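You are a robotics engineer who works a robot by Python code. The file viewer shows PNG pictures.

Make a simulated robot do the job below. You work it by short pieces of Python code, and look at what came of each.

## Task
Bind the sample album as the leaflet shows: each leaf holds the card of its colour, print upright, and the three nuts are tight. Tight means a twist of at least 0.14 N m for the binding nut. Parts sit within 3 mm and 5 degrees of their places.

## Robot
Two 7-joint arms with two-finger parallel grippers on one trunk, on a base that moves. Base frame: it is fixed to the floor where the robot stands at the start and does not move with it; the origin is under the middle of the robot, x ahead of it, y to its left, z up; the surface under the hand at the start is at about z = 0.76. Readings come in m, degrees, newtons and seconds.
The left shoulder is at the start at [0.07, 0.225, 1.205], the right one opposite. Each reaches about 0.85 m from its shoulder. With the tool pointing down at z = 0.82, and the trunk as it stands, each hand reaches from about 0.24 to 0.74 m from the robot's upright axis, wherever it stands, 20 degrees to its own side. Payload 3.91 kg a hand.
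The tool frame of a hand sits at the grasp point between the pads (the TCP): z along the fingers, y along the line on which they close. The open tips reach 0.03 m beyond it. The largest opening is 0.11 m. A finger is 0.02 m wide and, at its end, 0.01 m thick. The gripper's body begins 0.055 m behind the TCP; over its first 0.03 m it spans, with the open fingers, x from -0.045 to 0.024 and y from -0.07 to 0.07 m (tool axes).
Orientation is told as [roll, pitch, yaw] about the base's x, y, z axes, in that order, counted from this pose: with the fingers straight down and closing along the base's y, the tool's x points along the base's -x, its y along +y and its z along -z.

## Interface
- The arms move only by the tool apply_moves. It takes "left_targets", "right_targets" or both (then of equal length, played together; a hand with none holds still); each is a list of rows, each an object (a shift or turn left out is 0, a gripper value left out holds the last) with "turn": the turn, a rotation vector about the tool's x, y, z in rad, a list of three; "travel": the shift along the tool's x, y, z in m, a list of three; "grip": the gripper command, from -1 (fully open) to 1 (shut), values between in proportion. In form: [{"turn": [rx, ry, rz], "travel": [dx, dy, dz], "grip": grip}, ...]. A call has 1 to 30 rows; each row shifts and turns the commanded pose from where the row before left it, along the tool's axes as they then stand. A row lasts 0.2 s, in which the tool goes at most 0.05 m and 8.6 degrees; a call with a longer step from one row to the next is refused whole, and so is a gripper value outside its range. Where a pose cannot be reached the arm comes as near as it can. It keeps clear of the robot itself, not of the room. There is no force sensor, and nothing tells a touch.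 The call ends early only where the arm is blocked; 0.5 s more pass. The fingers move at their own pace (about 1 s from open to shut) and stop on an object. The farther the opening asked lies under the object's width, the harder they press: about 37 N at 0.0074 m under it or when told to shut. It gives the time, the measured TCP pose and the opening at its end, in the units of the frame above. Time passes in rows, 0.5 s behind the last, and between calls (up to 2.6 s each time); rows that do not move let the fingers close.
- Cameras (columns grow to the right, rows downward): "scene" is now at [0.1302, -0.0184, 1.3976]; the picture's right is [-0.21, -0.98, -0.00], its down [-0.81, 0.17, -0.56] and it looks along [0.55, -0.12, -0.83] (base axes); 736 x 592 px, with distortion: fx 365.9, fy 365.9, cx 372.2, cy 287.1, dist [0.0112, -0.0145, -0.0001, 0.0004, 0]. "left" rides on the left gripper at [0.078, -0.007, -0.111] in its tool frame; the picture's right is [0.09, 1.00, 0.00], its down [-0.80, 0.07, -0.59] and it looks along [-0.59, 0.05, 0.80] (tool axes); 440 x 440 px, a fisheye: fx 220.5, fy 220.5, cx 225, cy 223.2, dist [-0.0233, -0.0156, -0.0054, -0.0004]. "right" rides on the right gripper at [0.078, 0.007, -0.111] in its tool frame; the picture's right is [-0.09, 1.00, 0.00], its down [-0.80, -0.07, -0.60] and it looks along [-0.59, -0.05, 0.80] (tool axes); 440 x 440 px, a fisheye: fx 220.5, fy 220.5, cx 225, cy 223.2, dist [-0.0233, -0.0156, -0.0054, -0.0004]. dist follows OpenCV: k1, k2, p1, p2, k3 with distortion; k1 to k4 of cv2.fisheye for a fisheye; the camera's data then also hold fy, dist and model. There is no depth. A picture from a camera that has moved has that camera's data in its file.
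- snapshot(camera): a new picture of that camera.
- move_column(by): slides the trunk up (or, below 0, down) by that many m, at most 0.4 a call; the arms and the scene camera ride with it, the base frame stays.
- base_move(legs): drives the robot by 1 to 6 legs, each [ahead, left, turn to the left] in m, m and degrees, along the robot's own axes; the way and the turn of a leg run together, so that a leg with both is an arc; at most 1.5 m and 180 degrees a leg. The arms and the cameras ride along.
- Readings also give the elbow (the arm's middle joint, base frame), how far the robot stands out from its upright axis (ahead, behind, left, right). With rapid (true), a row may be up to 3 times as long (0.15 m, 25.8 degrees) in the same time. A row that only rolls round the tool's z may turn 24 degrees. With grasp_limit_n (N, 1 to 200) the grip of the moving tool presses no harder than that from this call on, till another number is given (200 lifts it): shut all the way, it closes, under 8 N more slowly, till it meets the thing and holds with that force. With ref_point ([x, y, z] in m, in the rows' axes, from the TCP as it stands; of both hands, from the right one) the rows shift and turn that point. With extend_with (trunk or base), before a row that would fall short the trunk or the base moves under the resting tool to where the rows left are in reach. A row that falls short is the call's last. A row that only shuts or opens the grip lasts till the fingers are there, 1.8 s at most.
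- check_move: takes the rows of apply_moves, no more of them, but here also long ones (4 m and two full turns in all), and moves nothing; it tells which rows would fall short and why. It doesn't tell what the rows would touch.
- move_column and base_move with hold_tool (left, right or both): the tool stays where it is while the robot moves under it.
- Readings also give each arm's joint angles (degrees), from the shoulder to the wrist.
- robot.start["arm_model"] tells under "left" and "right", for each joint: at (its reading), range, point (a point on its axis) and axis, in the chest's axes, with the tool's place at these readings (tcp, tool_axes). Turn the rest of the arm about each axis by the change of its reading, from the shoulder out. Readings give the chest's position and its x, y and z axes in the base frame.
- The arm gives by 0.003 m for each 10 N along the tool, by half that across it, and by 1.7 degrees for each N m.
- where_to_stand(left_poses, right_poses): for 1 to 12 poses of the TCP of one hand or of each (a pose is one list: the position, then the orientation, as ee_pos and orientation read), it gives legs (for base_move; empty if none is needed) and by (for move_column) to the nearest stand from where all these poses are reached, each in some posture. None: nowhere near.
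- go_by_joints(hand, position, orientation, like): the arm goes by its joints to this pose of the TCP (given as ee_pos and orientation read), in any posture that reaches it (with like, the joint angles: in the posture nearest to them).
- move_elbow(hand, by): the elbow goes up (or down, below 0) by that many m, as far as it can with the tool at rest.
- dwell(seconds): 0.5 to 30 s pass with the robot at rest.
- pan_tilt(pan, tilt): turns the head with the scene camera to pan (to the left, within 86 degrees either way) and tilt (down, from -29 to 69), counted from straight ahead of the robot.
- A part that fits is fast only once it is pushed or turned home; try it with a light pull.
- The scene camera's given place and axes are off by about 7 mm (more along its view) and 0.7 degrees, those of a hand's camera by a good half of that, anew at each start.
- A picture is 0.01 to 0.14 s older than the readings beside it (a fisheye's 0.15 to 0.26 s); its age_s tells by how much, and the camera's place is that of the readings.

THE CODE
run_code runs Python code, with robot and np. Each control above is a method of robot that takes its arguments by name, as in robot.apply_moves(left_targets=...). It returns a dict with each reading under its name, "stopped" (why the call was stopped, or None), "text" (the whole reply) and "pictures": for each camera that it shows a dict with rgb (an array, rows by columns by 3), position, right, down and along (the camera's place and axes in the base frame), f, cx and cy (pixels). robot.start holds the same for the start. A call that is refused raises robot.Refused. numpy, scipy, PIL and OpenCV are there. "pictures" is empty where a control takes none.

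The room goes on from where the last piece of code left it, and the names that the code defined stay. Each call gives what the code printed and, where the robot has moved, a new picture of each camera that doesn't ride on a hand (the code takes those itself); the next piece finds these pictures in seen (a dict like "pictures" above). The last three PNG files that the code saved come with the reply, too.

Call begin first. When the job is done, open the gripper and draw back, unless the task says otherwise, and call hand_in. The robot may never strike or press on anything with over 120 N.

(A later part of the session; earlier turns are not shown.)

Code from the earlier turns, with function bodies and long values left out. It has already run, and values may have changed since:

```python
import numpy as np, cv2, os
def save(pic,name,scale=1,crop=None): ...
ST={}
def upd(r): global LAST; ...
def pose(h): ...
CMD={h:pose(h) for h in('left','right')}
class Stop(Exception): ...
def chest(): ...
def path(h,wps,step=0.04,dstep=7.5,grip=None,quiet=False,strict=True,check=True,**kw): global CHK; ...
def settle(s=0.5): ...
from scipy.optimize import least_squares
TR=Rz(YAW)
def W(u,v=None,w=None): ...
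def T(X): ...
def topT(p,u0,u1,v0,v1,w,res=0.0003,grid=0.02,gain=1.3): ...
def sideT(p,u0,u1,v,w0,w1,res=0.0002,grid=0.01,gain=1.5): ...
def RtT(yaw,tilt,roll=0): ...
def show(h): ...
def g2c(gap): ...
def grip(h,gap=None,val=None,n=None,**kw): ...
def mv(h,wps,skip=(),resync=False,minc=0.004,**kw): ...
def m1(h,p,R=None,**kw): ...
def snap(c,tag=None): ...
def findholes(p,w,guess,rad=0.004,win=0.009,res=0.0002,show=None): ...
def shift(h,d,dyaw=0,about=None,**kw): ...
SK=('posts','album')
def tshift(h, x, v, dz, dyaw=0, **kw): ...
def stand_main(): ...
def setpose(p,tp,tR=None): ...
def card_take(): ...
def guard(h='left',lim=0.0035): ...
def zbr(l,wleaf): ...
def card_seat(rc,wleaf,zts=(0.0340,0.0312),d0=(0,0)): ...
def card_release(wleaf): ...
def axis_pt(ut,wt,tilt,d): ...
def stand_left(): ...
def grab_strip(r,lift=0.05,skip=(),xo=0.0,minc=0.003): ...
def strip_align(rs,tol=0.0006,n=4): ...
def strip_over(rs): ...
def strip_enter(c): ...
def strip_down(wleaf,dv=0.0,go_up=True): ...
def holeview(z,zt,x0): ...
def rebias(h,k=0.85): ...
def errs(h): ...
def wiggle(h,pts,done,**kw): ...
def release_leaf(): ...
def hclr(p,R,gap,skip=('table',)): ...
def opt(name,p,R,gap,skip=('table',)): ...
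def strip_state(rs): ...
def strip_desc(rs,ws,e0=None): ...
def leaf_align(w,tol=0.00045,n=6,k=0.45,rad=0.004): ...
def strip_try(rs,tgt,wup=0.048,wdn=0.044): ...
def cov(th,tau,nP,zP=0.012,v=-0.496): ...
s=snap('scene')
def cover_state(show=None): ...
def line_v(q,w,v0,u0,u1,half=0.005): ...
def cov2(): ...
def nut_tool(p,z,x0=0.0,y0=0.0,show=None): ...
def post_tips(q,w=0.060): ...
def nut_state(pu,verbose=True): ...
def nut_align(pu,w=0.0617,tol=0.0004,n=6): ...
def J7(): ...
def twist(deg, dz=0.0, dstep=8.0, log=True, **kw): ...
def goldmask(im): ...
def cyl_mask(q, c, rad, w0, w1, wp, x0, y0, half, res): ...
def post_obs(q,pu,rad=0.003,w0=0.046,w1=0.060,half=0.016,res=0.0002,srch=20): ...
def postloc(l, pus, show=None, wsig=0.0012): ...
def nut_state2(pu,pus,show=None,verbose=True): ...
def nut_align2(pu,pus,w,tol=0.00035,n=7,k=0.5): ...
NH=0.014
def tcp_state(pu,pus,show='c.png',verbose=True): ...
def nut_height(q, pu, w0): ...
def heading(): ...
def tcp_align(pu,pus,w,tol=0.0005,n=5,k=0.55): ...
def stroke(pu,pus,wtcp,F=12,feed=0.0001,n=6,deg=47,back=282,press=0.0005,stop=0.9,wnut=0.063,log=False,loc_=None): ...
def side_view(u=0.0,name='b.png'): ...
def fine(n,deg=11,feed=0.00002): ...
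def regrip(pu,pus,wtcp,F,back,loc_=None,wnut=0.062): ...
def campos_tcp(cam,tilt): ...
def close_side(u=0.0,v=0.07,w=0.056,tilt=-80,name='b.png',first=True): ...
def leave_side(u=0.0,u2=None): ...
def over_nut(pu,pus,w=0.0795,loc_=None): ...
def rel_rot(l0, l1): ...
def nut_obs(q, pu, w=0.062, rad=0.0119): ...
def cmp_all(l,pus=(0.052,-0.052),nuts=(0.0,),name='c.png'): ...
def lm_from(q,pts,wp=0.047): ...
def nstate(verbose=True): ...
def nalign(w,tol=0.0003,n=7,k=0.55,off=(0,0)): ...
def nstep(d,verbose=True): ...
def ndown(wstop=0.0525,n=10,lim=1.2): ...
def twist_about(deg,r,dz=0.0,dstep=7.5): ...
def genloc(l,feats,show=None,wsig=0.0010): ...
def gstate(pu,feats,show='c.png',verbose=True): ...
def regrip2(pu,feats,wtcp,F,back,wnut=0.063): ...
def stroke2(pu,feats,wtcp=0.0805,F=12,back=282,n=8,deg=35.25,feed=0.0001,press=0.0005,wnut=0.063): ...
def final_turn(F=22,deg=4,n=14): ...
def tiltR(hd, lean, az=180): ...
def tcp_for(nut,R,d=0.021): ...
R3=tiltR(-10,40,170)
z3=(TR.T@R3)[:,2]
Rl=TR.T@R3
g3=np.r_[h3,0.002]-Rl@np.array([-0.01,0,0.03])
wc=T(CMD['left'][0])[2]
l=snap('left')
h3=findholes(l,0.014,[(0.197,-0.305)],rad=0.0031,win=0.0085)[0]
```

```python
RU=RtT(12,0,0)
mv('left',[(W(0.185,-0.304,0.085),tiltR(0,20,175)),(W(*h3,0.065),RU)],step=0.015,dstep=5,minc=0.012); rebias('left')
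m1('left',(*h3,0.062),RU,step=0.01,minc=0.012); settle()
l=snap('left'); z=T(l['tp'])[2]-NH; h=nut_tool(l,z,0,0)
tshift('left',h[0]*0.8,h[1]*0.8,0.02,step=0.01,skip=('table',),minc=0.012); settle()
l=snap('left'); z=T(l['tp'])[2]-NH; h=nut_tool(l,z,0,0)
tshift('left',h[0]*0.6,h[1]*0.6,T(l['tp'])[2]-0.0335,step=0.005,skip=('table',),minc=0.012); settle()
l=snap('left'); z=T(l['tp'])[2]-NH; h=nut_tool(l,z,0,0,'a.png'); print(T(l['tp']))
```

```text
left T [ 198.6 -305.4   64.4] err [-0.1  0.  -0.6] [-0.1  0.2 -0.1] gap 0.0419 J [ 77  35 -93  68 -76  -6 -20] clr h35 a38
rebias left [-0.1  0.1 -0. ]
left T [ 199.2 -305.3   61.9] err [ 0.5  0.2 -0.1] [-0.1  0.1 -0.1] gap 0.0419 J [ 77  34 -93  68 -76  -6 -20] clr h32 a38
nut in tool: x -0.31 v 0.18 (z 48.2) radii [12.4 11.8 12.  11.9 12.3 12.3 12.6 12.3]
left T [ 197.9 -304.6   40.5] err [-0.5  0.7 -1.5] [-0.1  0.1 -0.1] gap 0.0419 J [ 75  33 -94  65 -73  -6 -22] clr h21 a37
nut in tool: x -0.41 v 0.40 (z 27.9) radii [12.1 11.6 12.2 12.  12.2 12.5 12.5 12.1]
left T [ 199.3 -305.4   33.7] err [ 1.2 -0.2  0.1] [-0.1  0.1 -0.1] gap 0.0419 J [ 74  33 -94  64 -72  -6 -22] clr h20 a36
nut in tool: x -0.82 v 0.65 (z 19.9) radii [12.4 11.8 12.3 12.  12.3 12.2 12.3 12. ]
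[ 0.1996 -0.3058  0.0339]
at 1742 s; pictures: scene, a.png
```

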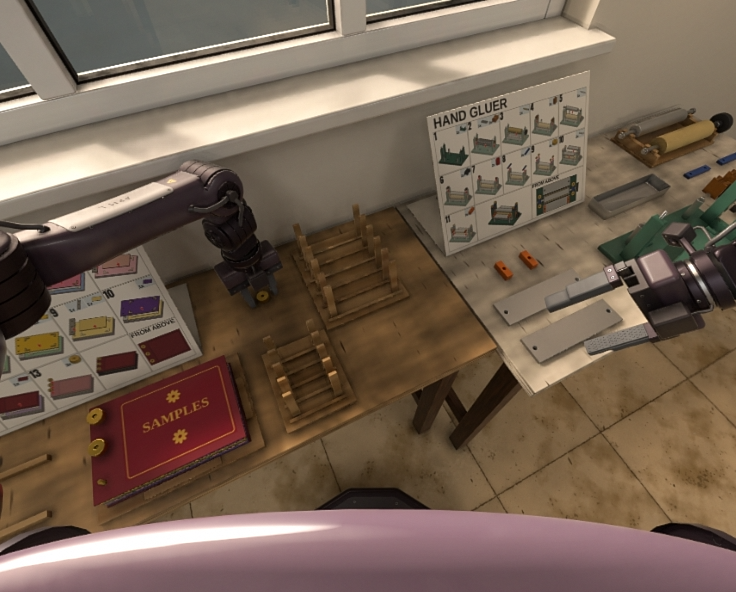

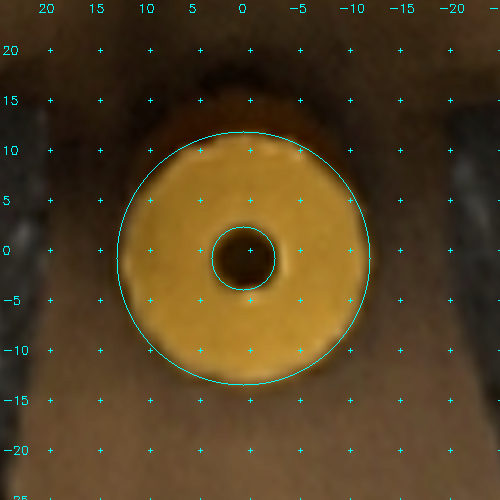

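```python
for i in range(4):
    tshift('left',h[0]*0.5 if i==0 else 0,h[1]*0.5 if i==0 else 0,0.0014,step=0.002,skip=('table',),minc=0.01); settle()
    l=snap('left'); h=nut_tool(l,0.016,0,0); print('   w',T(l['tp'])[2].round(4),'cmd',T(CMD['left'][0])[2].round(4))
    if T(l['tp'])[2]-T(CMD['left'][0])[2]>0.0022: break
```

```text
left T [ 199.3 -304.5   32.8] err [1.7 0.5 0.6] [-0.1  0.1 -0.1] gap 0.0419 J [ 74  33 -94  64 -72  -6 -22] clr h20 a37
nut in tool: x 0.59 v -0.37 (z 16.0) radii [12.3 11.6 12.1 11.9 12.2 12.1 12.3 11.8]
   w 0.0327 cmd 0.0322
left T [ 198.8 -304.4   30.7] err [ 1.2  0.5 -0.1] [-0.1  0.1 -0.1] gap 0.0419 J [ 74  33 -94  64 -72  -6 -22] clr h20 a37
nut in tool: x -0.30 v 0.00 (z 16.0) radii [12.3 11.8 12.1 12.  12.4 12.2 12.2 11.9]
   w 0.0313 cmd 0.0308
left T [ 197.9 -304.9   30.6] err [ 0.2 -0.   1.2] [-0.2  0.1 -0.1] gap 0.0419 J [ 74  33 -94  64 -72  -6 -22] clr h20 a37
nut in tool: x 0.06 v -0.65 (z 16.0) radii [12.8 11.8 12.4 12.  12.5 12.3 12.3 12. ]
   w 0.0304 cmd 0.0294
left T [ 197.9 -304.9   30.5] err [ 0.2 -0.   2.5] [-0.1  0.1 -0.1] gap 0.0422 J [ 74  33 -94  64 -72  -6 -22] clr h20 a38
nut in tool: x -0.04 v -0.55 (z 16.0) radii [12.9 11.9 12.4 12.  12.5 12.1 12.3 12. ]
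   w 0.0311 cmd 0.028
at 1746 s; pictures: scene
```

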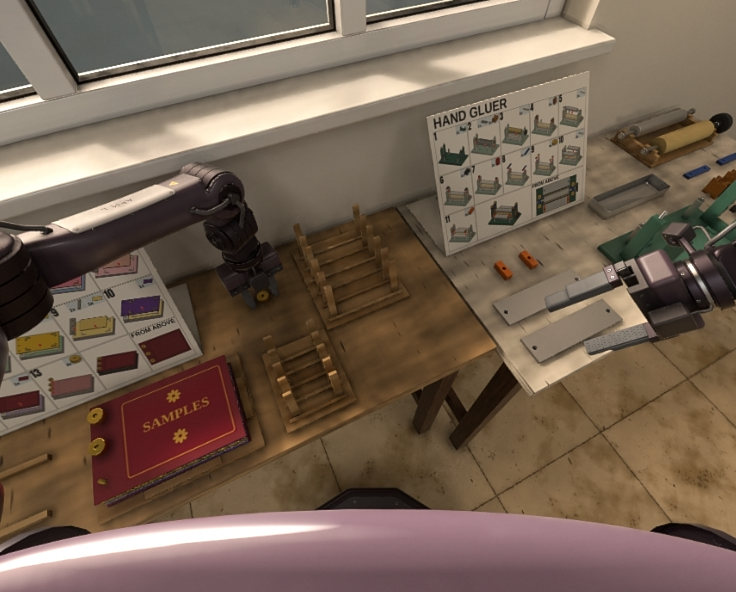

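```python
tshift('left',0,0,-0.0018,step=0.002,skip=('table',),minc=0.01)
grip('left',val=1,n=4,grasp_limit_n=20); settle()
l=snap('left'); h=nut_tool(l,0.016,0,0)
tshift('left',0,0,-0.04,step=0.01,skip=('table',),minc=0.01); settle()
l=snap('left'); hn=nut_tool(l,0.016,0,0,'a.png'); print(ST['left_finger_gap'])
mv('left',[(W(0.14,-0.305,0.11),RU),(W(0.08,-0.305,0.14),RU),(W(0.0,-0.30,0.17),RtT(-10,0,0))],step=0.025,minc=0.015)
stand_main()
```

```text
left T [ 198.3 -306.2   30.4] err [ 0.6 -1.3  0.6] [-0.1  0.1  0. ] gap 0.0419 J [ 74  32 -94  64 -72  -6 -22] clr h20 a36
left gap 0.0224 None
nut in tool: x 0.10 v 0.10 (z 16.0) radii [12.6 11.8 11.7 12.5 12.7 12.4 11.8 12.4]
left T [ 199.6 -304.8   69. ] err [ 1.9  0.1 -0.8] [ 0.2 -0.3  0.1] gap 0.0224 J [ 77  35 -92  68 -77  -6 -20] clr h25 a39
nut in tool: x 0.27 v 0.21 (z 16.0) radii [12.6 11.7 11.6 12.5 12.9 12.6 11.8 12.2]
0.0224
left T [   0.5 -301.9  169. ] err [ 0.5 -1.9 -1. ] [0.4 0.1 0.1] gap 0.0224 J [ 110   41 -117  124  -71    5    5] clr h28 a224
chest z 1.3207
base [-0.4109 -0.2777] 0.5199999999999996 None
left T [ -29.6 -121.7  274.7] elbow [-0.12  0.13  0.64] J [109.6, 41.8, -117.0, 124.2, -70.5, 4.2, 5.1]
right T [ -38.6 -561.1  349.8] elbow [-0.33 -0.8   0.56] J [97.9, 94.0, -99.0, 116.9, -68.2, 40.0, -49.5]
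at 1758 s; pictures: scene, a.png
```

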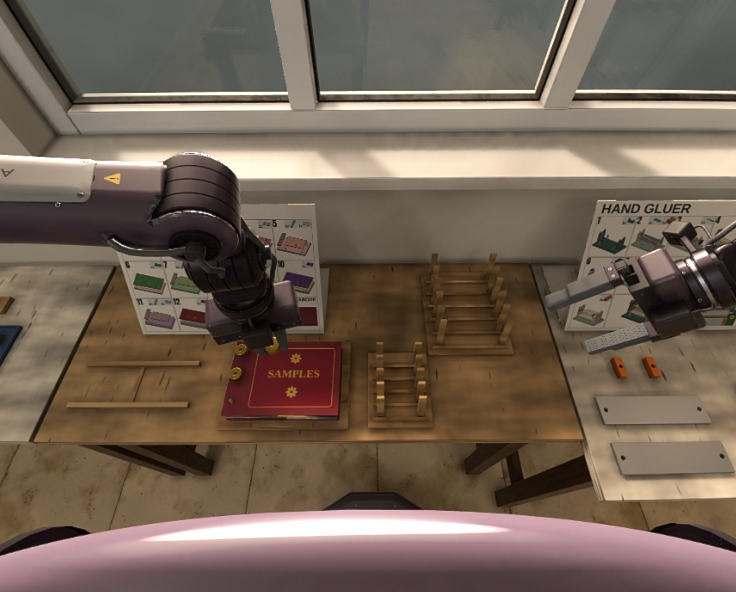

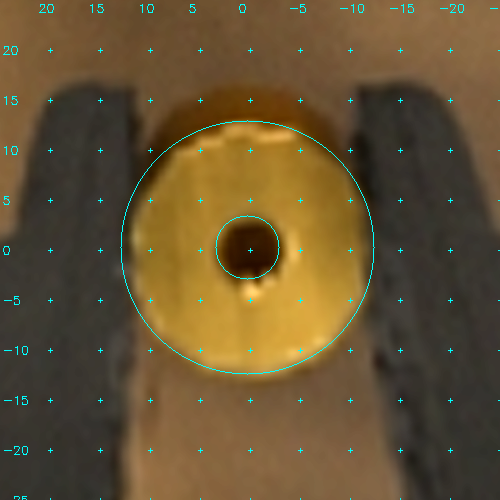

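```python
m1('left',(-0.052,0,0.17),RtT(90,0,0)); rebias('left')
m1('left',(-0.052,0,0.125),RtT(90,0,0),skip=SK); settle(); l=snap('left'); hn2=nut_tool(l,0.016,0,0)
PVK=0.0
F3=[('nut',0.052),('nut',0.0)]
qa,sc,res=genloc(l,F3+[('post',-0.052)],'c.png'); print(T(qa['tp'])*1e3,T(l['tp'])*1e3,sc,res)
o=post_obs(qa,-0.052); print('post',o[0]*1e3)
print('holes',findholes(qa,0.062,[(0.052,0),(0,0)],rad=0.0031,win=0.0085)*1e3)
save(topT(qa,-0.13,0.11,-0.06,0.12,0.047,res=0.00025,grid=0.01,gain=1.6),'a.png')
```

```text
left T [-50.7   1.3 170. ] err [1.3 1.3 0. ] [ 0.2 -0.2  0.2] gap 0.0224 J [  96   64 -124  120  -63  -12   52] clr h74 a237
rebias left [1.2 0.5 0.7]
left T [-52.2  -3.  123.4] err [-0.2 -3.  -1.6] [-0.1  0.1  0.2] gap 0.0224 J [  89   61 -125  115  -56  -15   49] clr h95 a191
nut in tool: x -0.29 v 0.20 (z 16.0) radii [11.5 12.4 12.  11.5 11.9 12.3 12.4 13.1]
[-52.9079  -3.0446 124.5341] [-51.6839  -2.6111 124.852 ] [0.64, 0.73, 0.9] [-0.01 -0.01  0.09 -0.2  -0.08  0.21]
post [-52.0825   0.176   53.    ]
holes [[51.7947  0.8787]
 [ 0.0001  0.3859]]
at 1763 s; pictures: scene, c.png, a.png
```

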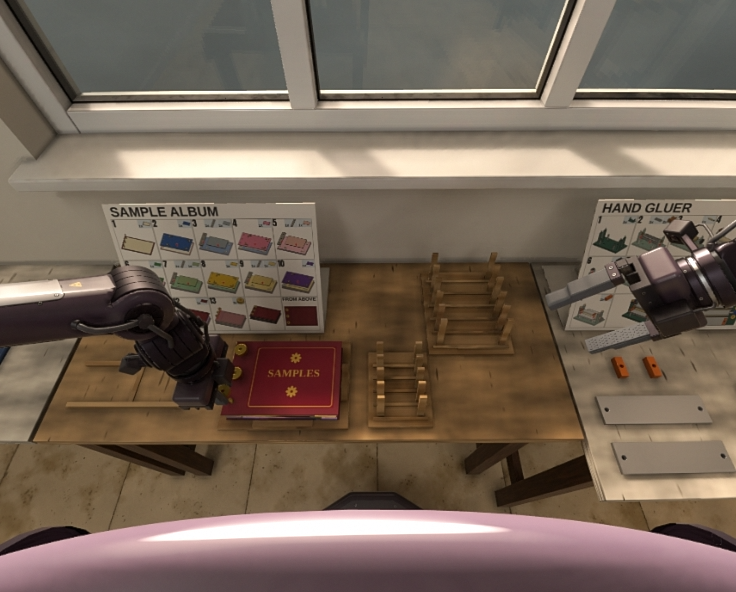

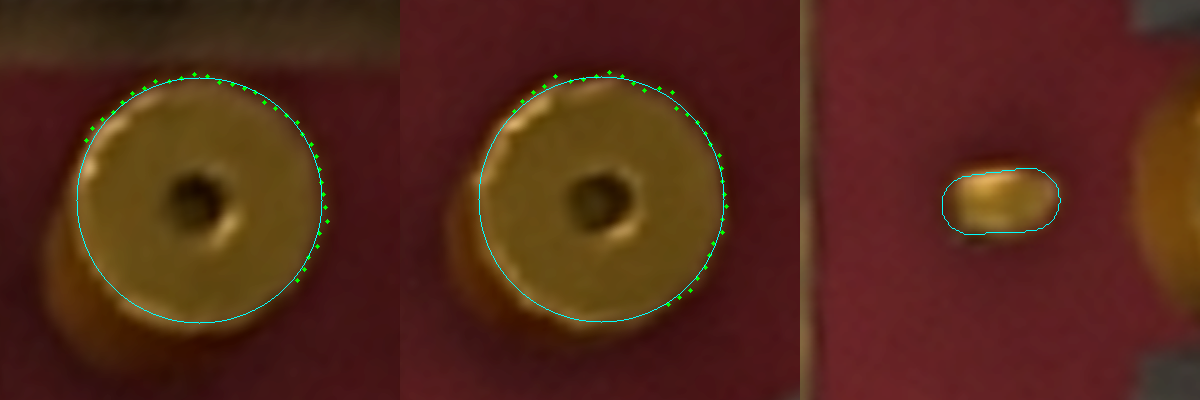

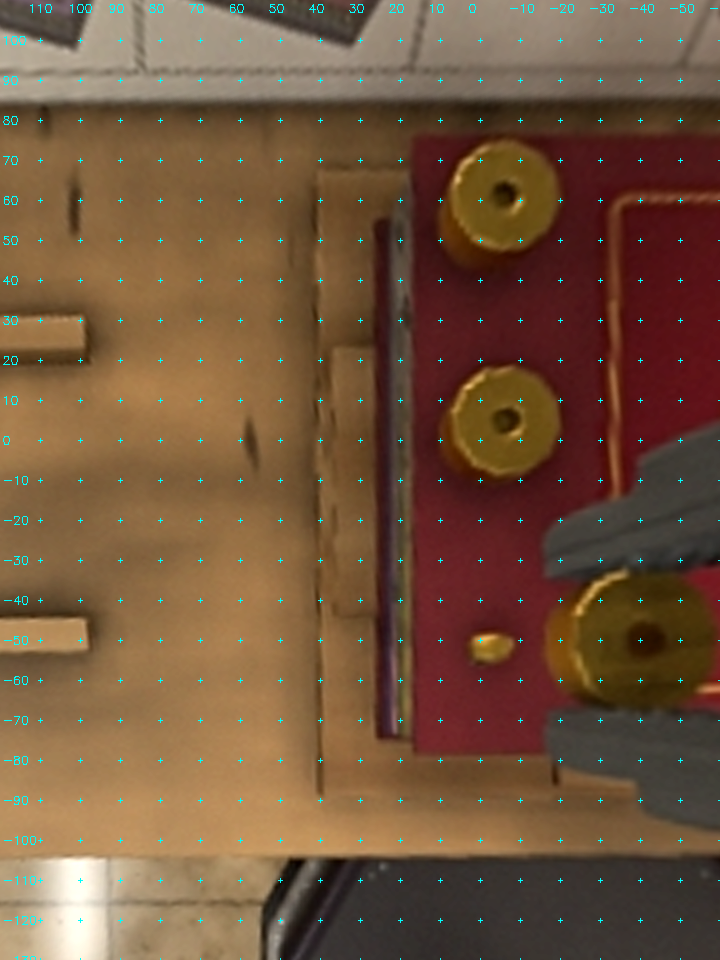

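```python
REF2=qa; TG2=o[0][:2].copy(); hn=np.array([-0.0001,0.00017]); OFF2=qa['tp']-l['tp']
LM2=[(0.0,0.0,0.062),(0.052,0.0,0.062),(0.059,-0.035,0.047),(-0.078,0.0165,0.047),(0.076,0.0165,0.047)]+lm_from(qa,[(0.0,0.057,0),(0.058,0.101,0),(0.067,0.040,0.006),(0.023,0.036,0.012),(0.029,0.099,0.010),(-0.047,0.098,0.010),(-0.088,0.040,0.006),(-0.043,0.036,0.012)])
c,e,q=nstate()
shift('left',(-c[0]*0.8,-c[1]*0.8,-0.024),step=0.008,skip=SK,minc=-1)
c,e,q=nstate()
c,e,q=nalign(0.0622)
print('holes',findholes(q,0.062,[(0.052,0),(0,0)],rad=0.0031,win=0.0085)*1e3)
```

```text
relloc n 13 TCP [-52.64  -2.98 124.83] was [-53.   -3.1 124.7] rot [-0.01  0.27 90.16] px 0.13
  nut underside [-0.81 -3.35 94.83] vis err [-0.6 -3.  -0.2] J7 49
left T [-52.5   1.4 101.4] err [-1.2 -1.3  0.4] [-0.1  0.2  0.1] gap 0.0224 J [  86   59 -126  111  -53  -15   47] clr h71 a168
relloc n 10 TCP [-52.66   0.09 100.83] was [-53.2   1.1 100.9] rot [ 0.01  0.26 90.18] px 0.14
  nut underside [-0.84 -0.28 70.83] vis err [-1.3 -2.6 -0.2] J7 47
  nut underside [-0.71 -0.19 70.96] vis err [-1.2 -2.5 -0. ]
  nut underside [ 0.31 -0.11 64.22] vis err [-0.5 -2.5 -0.7]
  nut underside [ 0.35  0.05 63.21] vis err [-0.3 -2.4 -0.2]
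  nut underside [-1.    0.12 61.89] vis err [-1.5 -2.3 -0.9]
  nut underside [-0.09  0.1  61.86] vis err [-1.1 -2.3 -0.9]
holes [[51.7889  0.5392]
 [-0.1614 -0.0333]]
at 1770 s; pictures: scene
```

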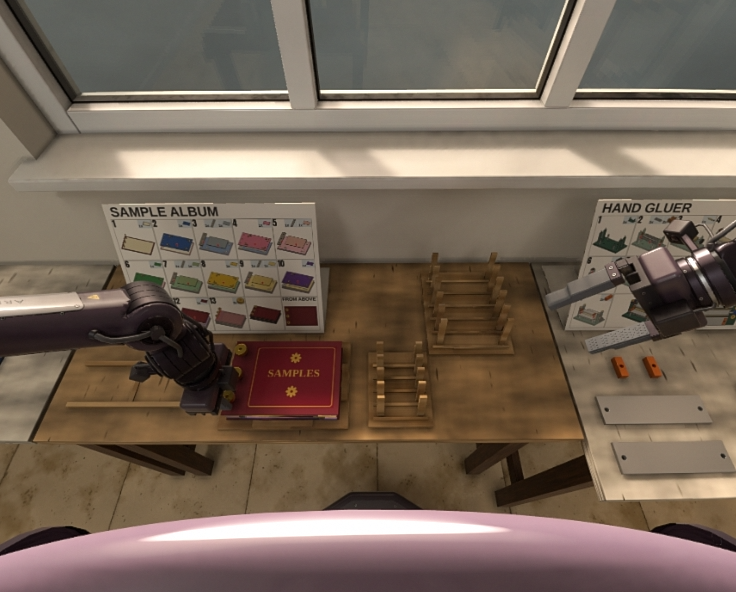

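```python
rebias('left')
c,e,q=ndown(lim=1.3)
```

```text
rebias left [-1.1 -2.4  0. ]
  nut underside [ 0.86 -0.53 60.11] vis err [ 0.7 -0.9 -1.4] gap 0.0224
  nut underside [-0.05  0.32 59.37] vis err [ 0.1 -0.2 -0.8] gap 0.0224
  nut underside [-0.16  0.53 57.41] vis err [-0.1  0.1 -1.5] gap 0.0224
  nut underside [-0.26  0.54 56.57] vis err [-0.2  0.3 -1. ] gap 0.0224
  nut underside [-0.36  0.26 54.66] vis err [-0.4  0.1 -1.6] gap 0.0224
  nut underside [-0.18 -0.34 53.72] vis err [-0.3 -0.4 -1.3] gap 0.0224
  nut underside [-0.05 -0.17 52.41] vis err [-0.3 -0.3 -1.3] gap 0.0223
at 1778 s; pictures: scene
```

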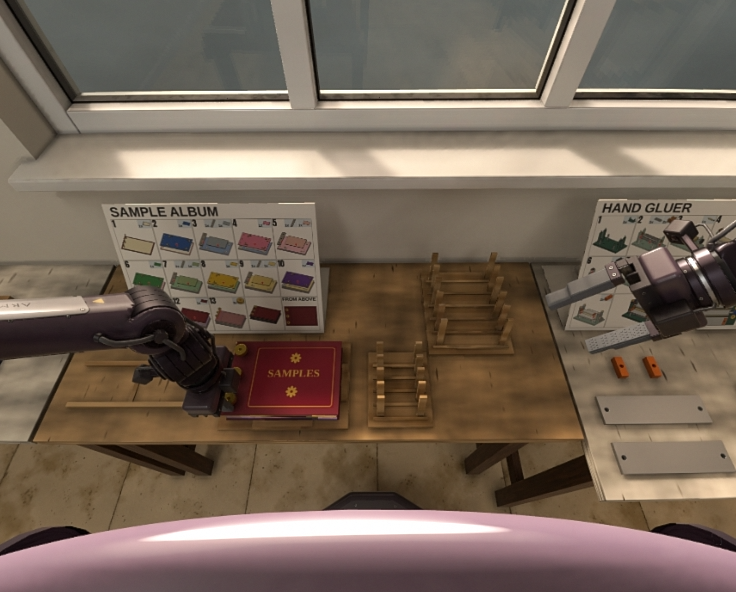

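```python
c,e,q=nstep((0,0,-0.0013)); 
for i in range(6): twist_about(184/6,(hn[0],-hn[1]),dz=0.0001)
def genloc(l,feats,show=None,wsig=0.0010):
    q=l
    for it in range(2):
        ob=[]
        for ft in feats:
            kind,pu=ft[:2]
            o=post_obs(q,pu) if kind=='post' else nut_obs(q,pu,w=ft[2] if len(ft)>2 else 0.062,rad=0.0123)
            if o is not None and o[1]>0.4: ob.append((pu,)+tuple(o))
        if not ob: raise Stop('no features')
        cam=T(q['position'])
        def f(d):
            r=[]
            for pu,X,s,_ in ob:
                ray=X-cam; c2=cam+d; P=c2+ray*(X[2]-c2[2])/ray[2]; r+=list((P[:2]-[pu,PVK*pu])/0.0003)
            return np.r_[r,(d[2]+T(q['tp'])[2]-T(l['tp'])[2])/wsig]
        s=least_squares(f,np.zeros(3),x_scale=1e-3); q=setpose(q,q['tp']+TR@s.x,q['tR'])
    if show: save(np.hstack([o[3] for o in ob]),show)
    return q,[round(float(o[2]),2) for o in ob],np.round(s.fun[:-1]*0.3,2)
tot=184
def wn3(): return 0.0661-min(tot,1480)/360*0.001
upd(robot.apply_moves(left_targets=[{'grip':g2c(0.034)},{},{}]))
twist(-282,dstep=20)
c,e,q=gstate(-0.052,[('nut',-0.052,wn3())],'c.png')
save(cv2.resize(q['rgb'],None,fx=2,fy=2,interpolation=cv2.INTER_CUBIC),'a.png')
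```

```text
nut underside [-0.05 -0.17 52.41] vis err [-0.3 -0.3  0. ] gap 0.0223
  heading 59 w 81.6 err [ 1.1 -0.1 -0.7] rot [-0.04  0.   -0.04] gap 0.0223
  heading 29 w 82.4 err [0.  0.3 0.2] rot [0.03 0.08 0.13] gap 0.0223
  heading -2 w 82.3 err [ 0.3 -0.1  0.2] rot [-0.07  0.01 -0.4 ] gap 0.0223
  heading -33 w 82.2 err [ 1.1 -1.   0.2] rot [ 0.1   0.04 -0.14] gap 0.0223
  heading -63 w 82.2 err [ 0.9 -1.3  0.3] rot [ 0.04  0.08 -0.27] gap 0.0223
  heading -94 w 81.5 err [-0.1  0.2 -0.3] rot [-0.26  0.13 -0.1 ] gap 0.0223
  twist -282 J [ 54.1  62.5 -90.  106.2 -62.3 -23.8 135.5] w 81.6 cmd 81.8 err [ 0.5  2.1 -0.2] rot [-0.11  0.17 -0.1 ] gap 0.0335
  tool axis [-0.74  1.2  81.96] vis err [-0.7  0.9  0.2] reading [-51.2   1.   82. ] score [0.61] res [-0.  0.] J7 135
at 1792 s; pictures: scene, c.png, a.png
```

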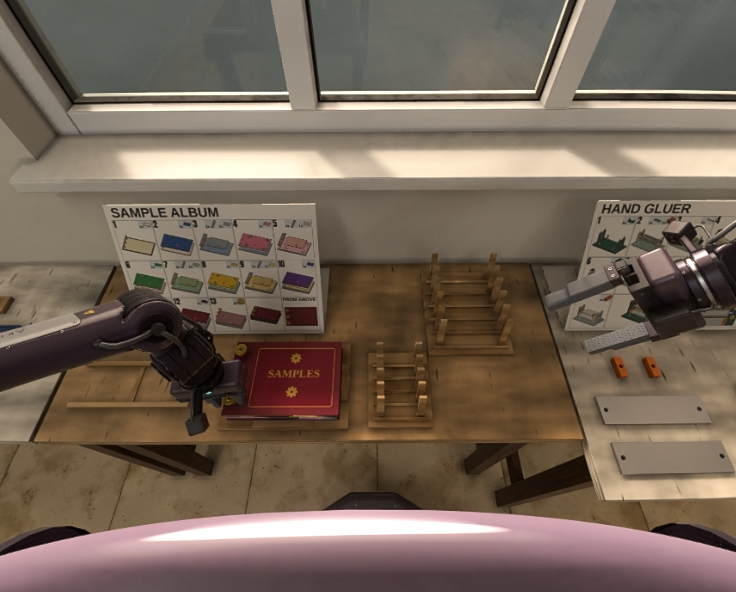

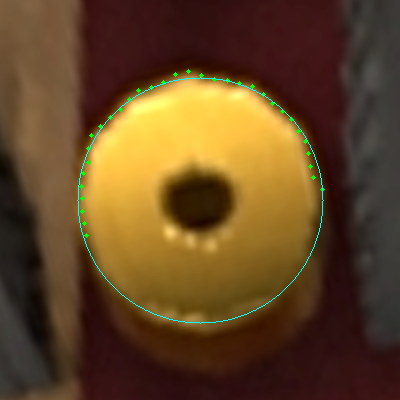

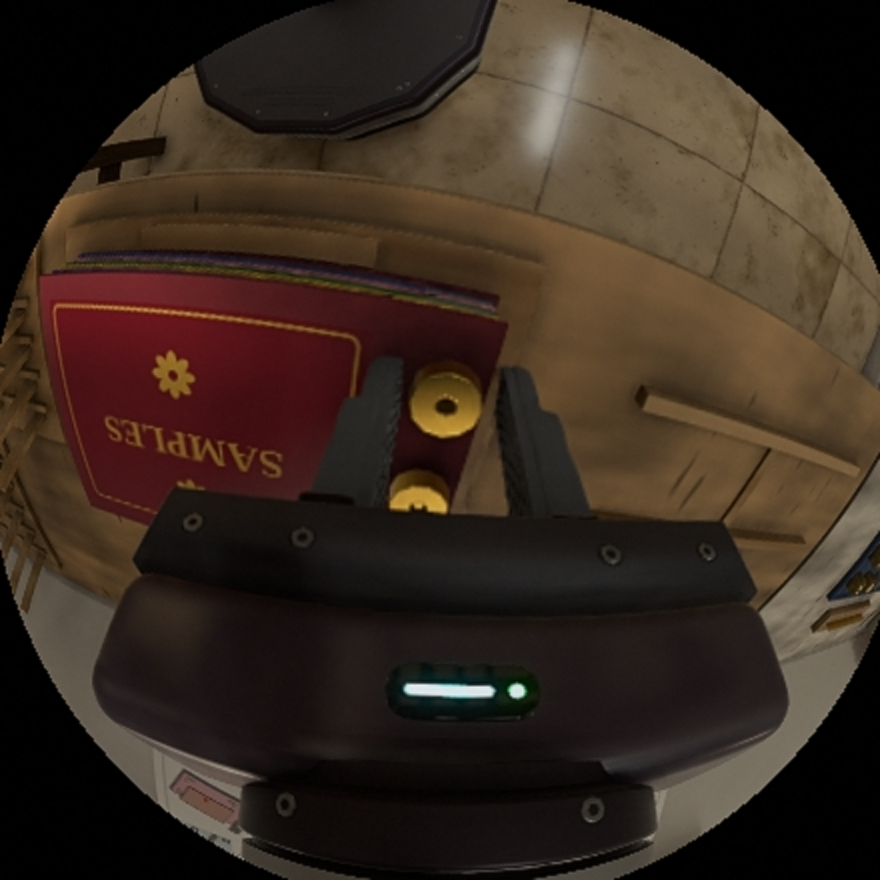

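```python
def height3():
    upd(robot.apply_moves(left_targets=[{'grip':g2c(0.034)},{}])); settle(); l=snap('left')
    q,sc,res=genloc(l,F3); hs=findholes(q,0.062,[(0.052,0),(0,0)],rad=0.0031,win=0.0085)
    w0=wn3(); h=findholes(q,w0,[(-0.052,0)],rad=0.0031,win=0.0085)[0]; cam=T(q['position']); tgt=2*hs[1]-hs[0]; d=tgt-cam[:2]
    print('   nut 3 top about %.1f (expected %.1f)'%((cam[2]-(cam[2]-w0)/(((h-cam[:2])@d)/(d@d)))*1e3,w0*1e3))
for k in range(3):
    d,res=stroke2(-0.052,[('nut',-0.052,wn3())],back=0 if k==0 else 282,wnut=wn3(),press=0.001 if k==0 else 0.0005); tot+=d; print('total',tot)
    if res: break
    height3()
```

```text
axis [ 0.5  0.5 80.4] nut top 65.6 gap 24.0 heading -172
   gap [22.6 22.6 22.6 22.6 22.6 22.6 22.6 22.6] lag [ 0.  -0.2  0.   0.1 -0.2 -0.1  0.1 -0. ] dz [ 0.4  0.9  0.9  0.9  0.8  0.8 -0.3 -0.3] 
total 466.0
   nut 3 top about 65.8 (expected 64.8)
axis [-0.1  0.2 79.5] nut top 64.8 gap 23.8 heading -172
   gap [22.9 22.9 22.9 22.9 22.9 22.9 22.9 22.9] lag [-0.2 -0.1 -0.   0.1  0.2  0.   0.1 -0.2] dz [ 0.1 -0.7 -0.3  0.4  0.   0.4  0.4 -0.2] 
total 748.0
   nut 3 top about 65.0 (expected 64.0)
axis [-0.   0.2 80.5] nut top 64.0 gap 24.0 heading -172
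   gap [22.7 22.7 22.7 22.7 22.7 23.  23.  23. ] lag [-0.1  0.2 -0.1  0.   0.1  0.4 -0.1  0.1] dz [ 0.4  1.5 -1.2  0.6  0.5  0.2  0.1 -0.2] 
total 1030.0
   nut 3 top about 64.3 (expected 63.2)
at 1844 s; pictures: scene, c.png
```

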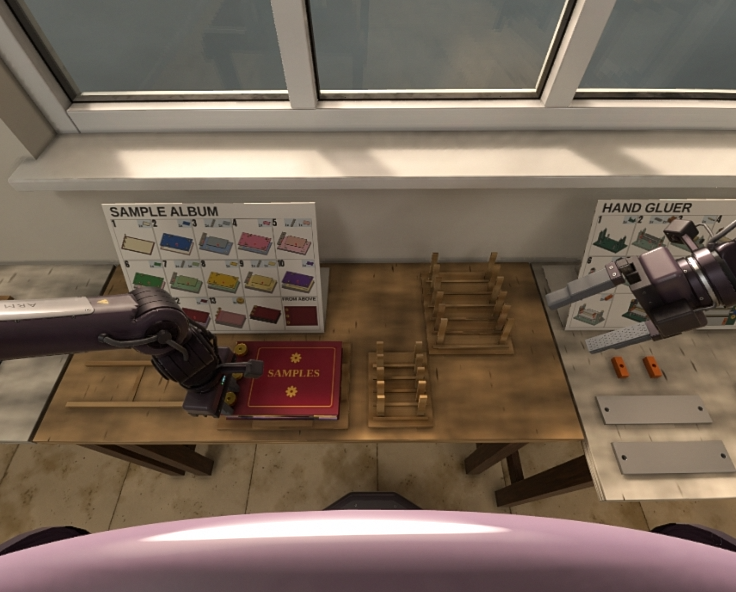

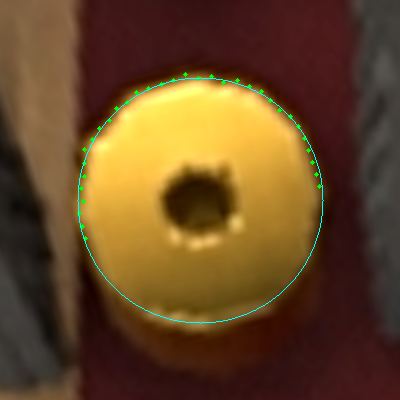

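```python
for k in range(3):
    d,res=stroke2(-0.052,[('nut',-0.052,wn3())],back=282,wnut=wn3()); tot+=d; print('total',tot)
    if res: break
    height3()
print(heading())
```

```text
axis [-0.4  0.5 81.7] nut top 63.2 gap 24.0 heading -172
   gap [22.8 22.7 22.7 22.7 22.7 22.6 22.8 22.8] lag [-0.2 -0.3 -0.2 -0.   0.3 -0.  -0.2 -0.1] dz [1.3 0.5 0.5 0.5 0.5 0.5 0.1 0.1] 
total 1312.0
   nut 3 top about 62.9 (expected 62.5)
axis [-0.4  0.2 80.1] nut top 62.4 gap 24.0 heading -172
   gap [23.  23.  22.8 22.7 22.7 23.8] lag [ 0.3 -0.3  0.1 -0.2  0.1  0. ] dz [-0.7 -0.8 -0.8 -0.9 -0.8 -0.3] RESISTS
total 1523.5
-23.10865905752255
at 1879 s; pictures: scene, c.png
```

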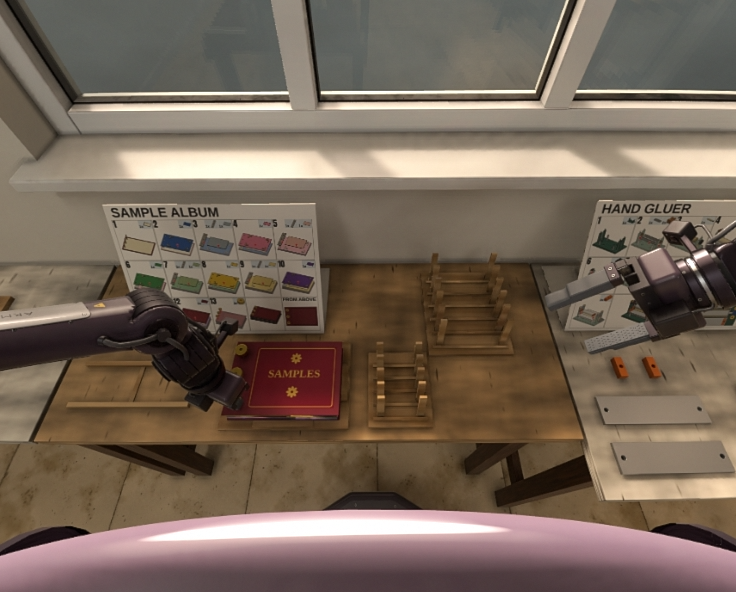

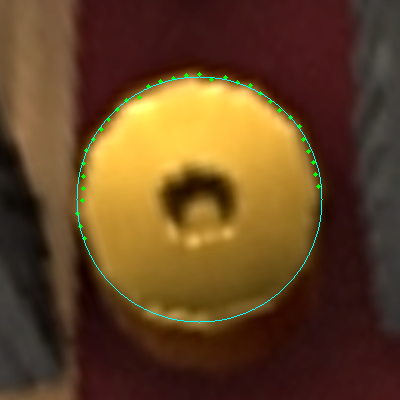

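```python
FA=[('nut',0.052),('nut',0.0),('nut',-0.052)]
q=regrip2(-0.052,FA,0.0805,20,heading()*-1+90,wnut=0.062)
L3=fine(14,deg=6,feed=0)
upd(robot.apply_moves(left_targets=[{'grip':g2c(0.034)},{},{}])); print('free rot',errs('left')[1])
final_turn()
```

```text
axis [-0.1  0.6 80.1] nut top 62.2 gap 23.5 heading 90
 head [84. 78. 72. 66. 60. 54. 48. 42. 36. 30. 24. 18. 12.  6.]
 gap  [23.9 24.  24.1 23.6 22.9 22.8 22.8 22.6 23.6 24.  24.1 24.  23.6 22.8]
 lag  [ 0.68  0.28  0.18  0.08 -0.12  0.48  0.48  0.38  0.88  0.08  0.28  0.38 -0.12 -0.22]
 dz   [ 1.1  0.9  0.8  0.7  0.7  0.1  0.1  0.1 -0.4 -0.5 -0.5 -0.7 -0.6 -0.4]
free rot [0.054  0.0837 0.2768]
gap [23.1 22.3 22.6 23.  23.5] lag over free [0.1 0.2 0.8 0.4 0.5] J7 spring 0.5 -> peak 0.47 N m
at 1903 s; pictures: scene, c.png
```

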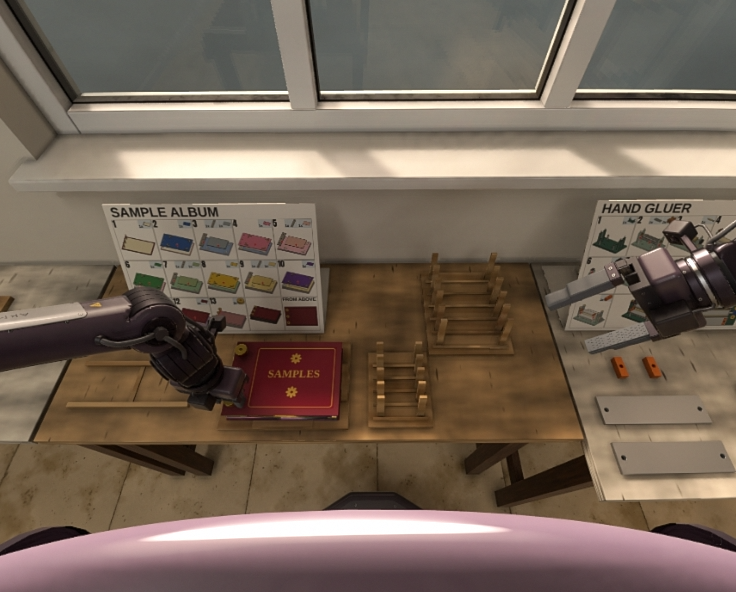

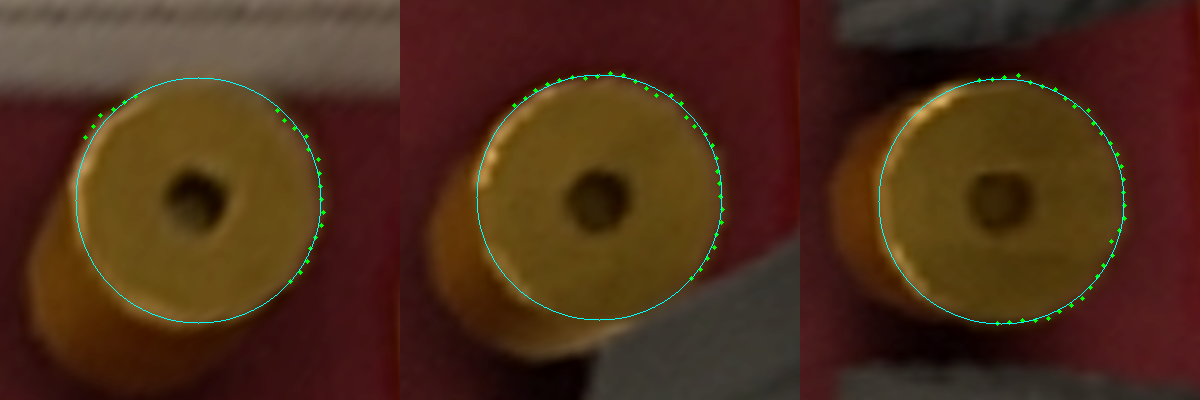

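```python
for pu in (0.0,0.052):
    shift('left',(0,0,0.045),step=0.012,skip=SK,minc=-1)
    m1('left',(pu,0,0.125),RtT(90,0,0),skip=SK); rebias('left')
    over_nut(pu,FA,0.0805,loc_=gstate)
    c,e,q=gstate(pu,FA)
    if np.linalg.norm(c[:2])>0.0007:
        p_,R_=CMD['left']; path('left',[(p_+TR@np.array([-c[0]*0.6,-c[1]*0.6,0]),R_)],step=0.002,quiet=True,check=False)
    final_turn(n=18)
```

```text
left T [-52.   -0.3 125.2] err [-0.4 -1.4  0.6] [-0.2  0.1  0.1] gap 0.0344 J [  77   64 -111  114  -62  -17  -54] clr h65 a192
left T [ -1.9   1.  124.1] err [-1.9  1.  -0.9] [ 0.3  0.2 -0.2] gap 0.0344 J [ 71  59 -99 103 -67 -15  41] clr h95 a192
rebias left [-0.5  0.   0. ]
left T [ 1.1 -2.7 99.6] err [ 2.1 -2.7 -0.4] [-0.3 -0.2  0.3] gap 0.0344 J [  68   57 -100  100  -63  -16   40] clr h70 a167
over nut [ 0.2  0.2 80.6]
  tool axis [ 0.19  0.35 80.73] vis err [ 1.4 -0.4 -0.5] reading [ 0.6  1.4 81.4] score [0.73, 0.82, 0.91] res [ 0.12 -0.09 -0.09  0.01 -0.03  0.07] J7 38
gap [24.  24.  24.1 23.9 23.9 23.4 23.2 22.7 22.7 22.8 23.6] lag over free [ 0.2  0.5  0.1  0.1 -0.1  0.2  0.2 -0.   0.9  0.8  0.7] J7 spring 0.8 -> peak 0.53 N m
left T [  0.1   0.8 126.5] err [ 1.4 -0.1  0.3] [-0.2 -0.2  0.1] gap 0.0342 J [  74   59 -104  104  -65  -14    2] clr h66 a195
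left T [ 52.8  -1.1 124. ] err [ 0.8 -1.1 -1. ] [ 0.  -0.3  0.2] gap 0.0342 J [ 73  52 -99  92 -68 -12  38] clr h82 a163
rebias left [ 1.2 -0.9 -0.4]
left T [51.7  1.8 99.1] err [ 0.7  1.8 -0.9] [ 0.  -0.2  0.1] gap 0.0342 J [ 70  51 -99  89 -64 -12  36] clr h70 a149
over nut [-0.6 -0.5 81.3]
  tool axis [-0.4  -0.47 81.51] vis err [-0.3 -0.2  0. ] reading [50.6  0.2 81.2] score [0.73, 0.91, 0.85] res [ 0.02 -0.1  -0.11  0.12  0.09 -0.02] J7 35
gap [22.9 22.8 23.1] lag over free [0.1 0.6 0.8] J7 spring 0.7 -> peak 0.47 N m
at 1940 s; pictures: scene, c.png
```

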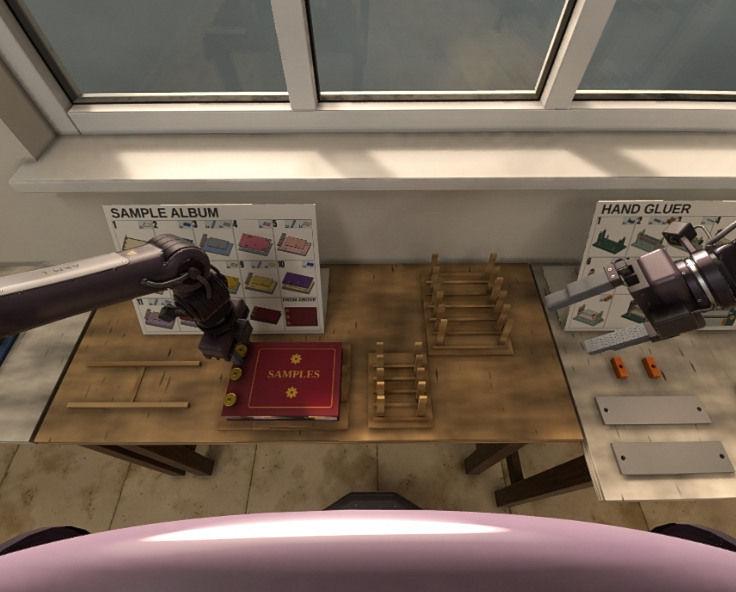

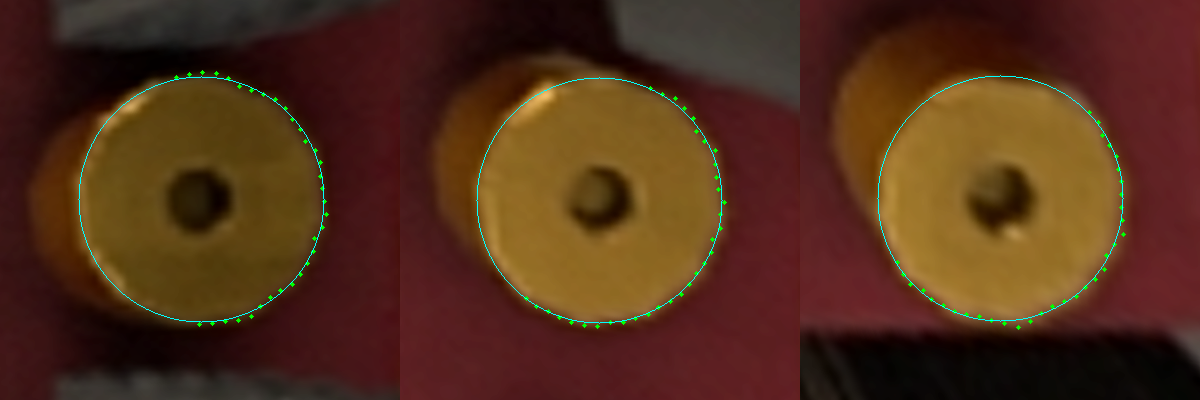

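```python
shift('left',(0,0,0.05),step=0.012,skip=SK,minc=-1)
m1('left',(0.0,0,0.14),RtT(90,0,0),skip=SK); rebias('left')
l=close_side(u=0.0,v=0.085,w=0.056,tilt=-72)
save(sideT(l,-0.085,0.085,0.0,-0.005,0.07,res=0.00014,grid=0.01,gain=1.8),'b.png')
leave_side()
m1('left',(-0.03,-0.09,0.22),RtT(0,0,0)); grip('left',0.11,n=1); settle(); l=snap('left')
save(topT(l,-0.12,0.12,-0.26,0.06,0.047,res=0.0003,grid=0.02,gain=1.5),'a.png')
```

```text
left T [ 50.8   0.5 129.9] err [-1.   0.8 -1.6] [-0.1  0.   0. ] gap 0.0339 J [  74   53 -100   93  -68  -11   30] clr h68 a168
left T [  0.2  -0.4 139.2] err [ 0.2 -0.4 -0.8] [ 0. -0.  0.] gap 0.0339 J [ 72  60 -98 105 -69 -15  42] clr h101 a208
rebias left [ 0.4 -0.1  0. ]
left T [  5.7 -28.2 136.8] err [-1.3  1.4  0.9] [-0.  -0.1 -0.1] gap 0.0339 J [ 49  63 -93  76 -26  63  21] clr h45 a132
left T [  6.1 -43.9  96.2] err [-0.9  0.7  0.3] [-0.1 -0.  -0.1] gap 0.0339 J [ 46  57 -93  69 -24  63  20] clr h23 a92
cam [0.0003 0.0828 0.0577]
left T [ -1.3   1.3 125.7] err [-1.3  1.3  0.7] [-0.1 -0.4  0.2] gap 0.0339 J [  71   59 -100  104  -66  -16   42] clr h29 a193
rebias left [-1.3  1.2  0.6]
left T [-29.6 -89.5 220.5] err [0.4 0.5 0.5] [ 0.2  0.2 -0.2] gap 0.0339 J [  92   50 -109  120  -74   -8  -21] clr h35 a284
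left gap 0.1102 None
at 1957 s; pictures: scene, b.png, a.png
```

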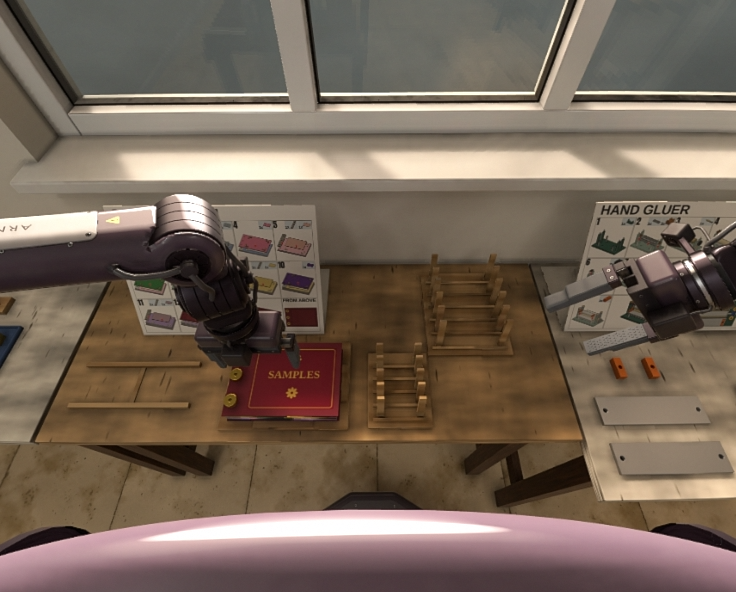

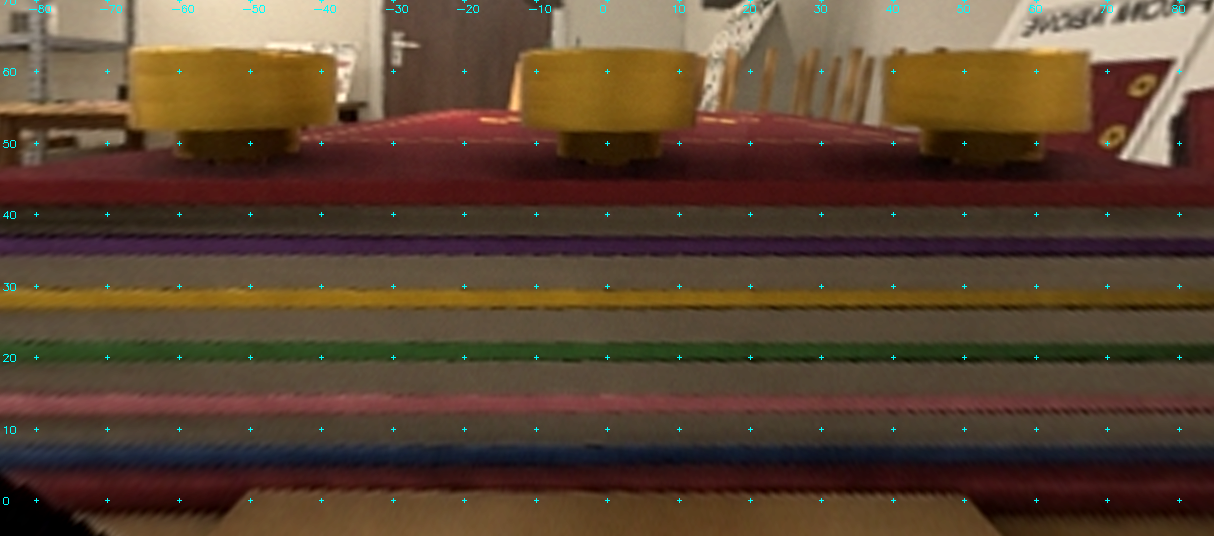

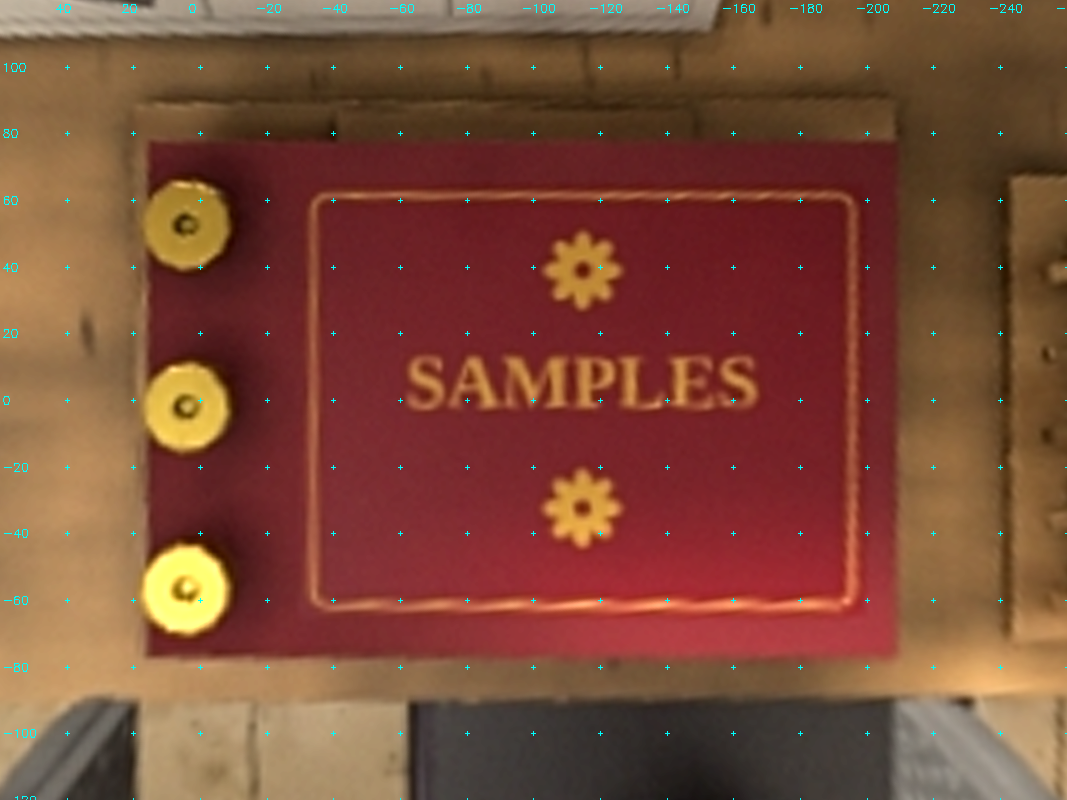

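```python
m1('left',(-0.12,0.16,0.30),RtT(10,0,0),minc=0.02)
upd(robot.apply_moves(left_targets=[{'grip':-1},{}],right_targets=[{'grip':-1},{}],grasp_limit_n=200))
upd(robot.dwell(seconds=2)); s=snap('scene')
s0=robot.start['pictures']['scene']
try:
    a=topT(s0,-0.15,0.35,-0.95,0.45,0.0,res=0.0012,grid=0.1,gain=1.3); b=topT(s,-0.15,0.35,-0.95,0.45,0.0,res=0.0012,grid=0.1,gain=1.3); save(np.vstack([a,b]),'a.png')
except Exception as ex:
    print('ERR',ex); save(s0['rgb'],'a.png')
show('left'); show('right'); print(ST['left_finger_gap'],ST['right_finger_gap'])
```

```text
CHECK: left hand would fall short: row 5, 6, 7 (row 5: joint 3, 5 at its end (1 is at the shoulder); short by 0.017 m and 1.0 degrees; another posture of the arm reaches the last pose; with extend_with the robot looks for a place from which the rows are in reach)
Traceback (most recent call last):
  File "code260", line 1, in <module>
    m1('left',(-0.12,0.16,0.30),RtT(10,0,0),minc=0.02)
    ~~^^^^^^^^^^^^^^^^^^^^^^^^^^^^^^^^^^^^^^^^^^^^^^^^
  File "code29", line 38, in m1
    def m1(h,p,R=None,**kw): mv(h,[(W(*p) if p is not None else None,R)],**kw)
                             ~~^^^^^^^^^^^^^^^^^^^^^^^^^^^^^^^^^^^^^^^^^^^^^^^
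  File "code29", line 35, in mv
    path(h,wps,quiet=True,**kw); p,R=pose(h); cp,cR=CMD[h]
    ~~~~^^^^^^^^^^^^^^^^^^^^^^^
  File "code5", line 9, in path
    print('CHECK:',c['text']); raise Stop('check')
                               ^^^^^^^^^^^^^^^^^^^
Stop: check
at 1957 s; pictures: scene
```

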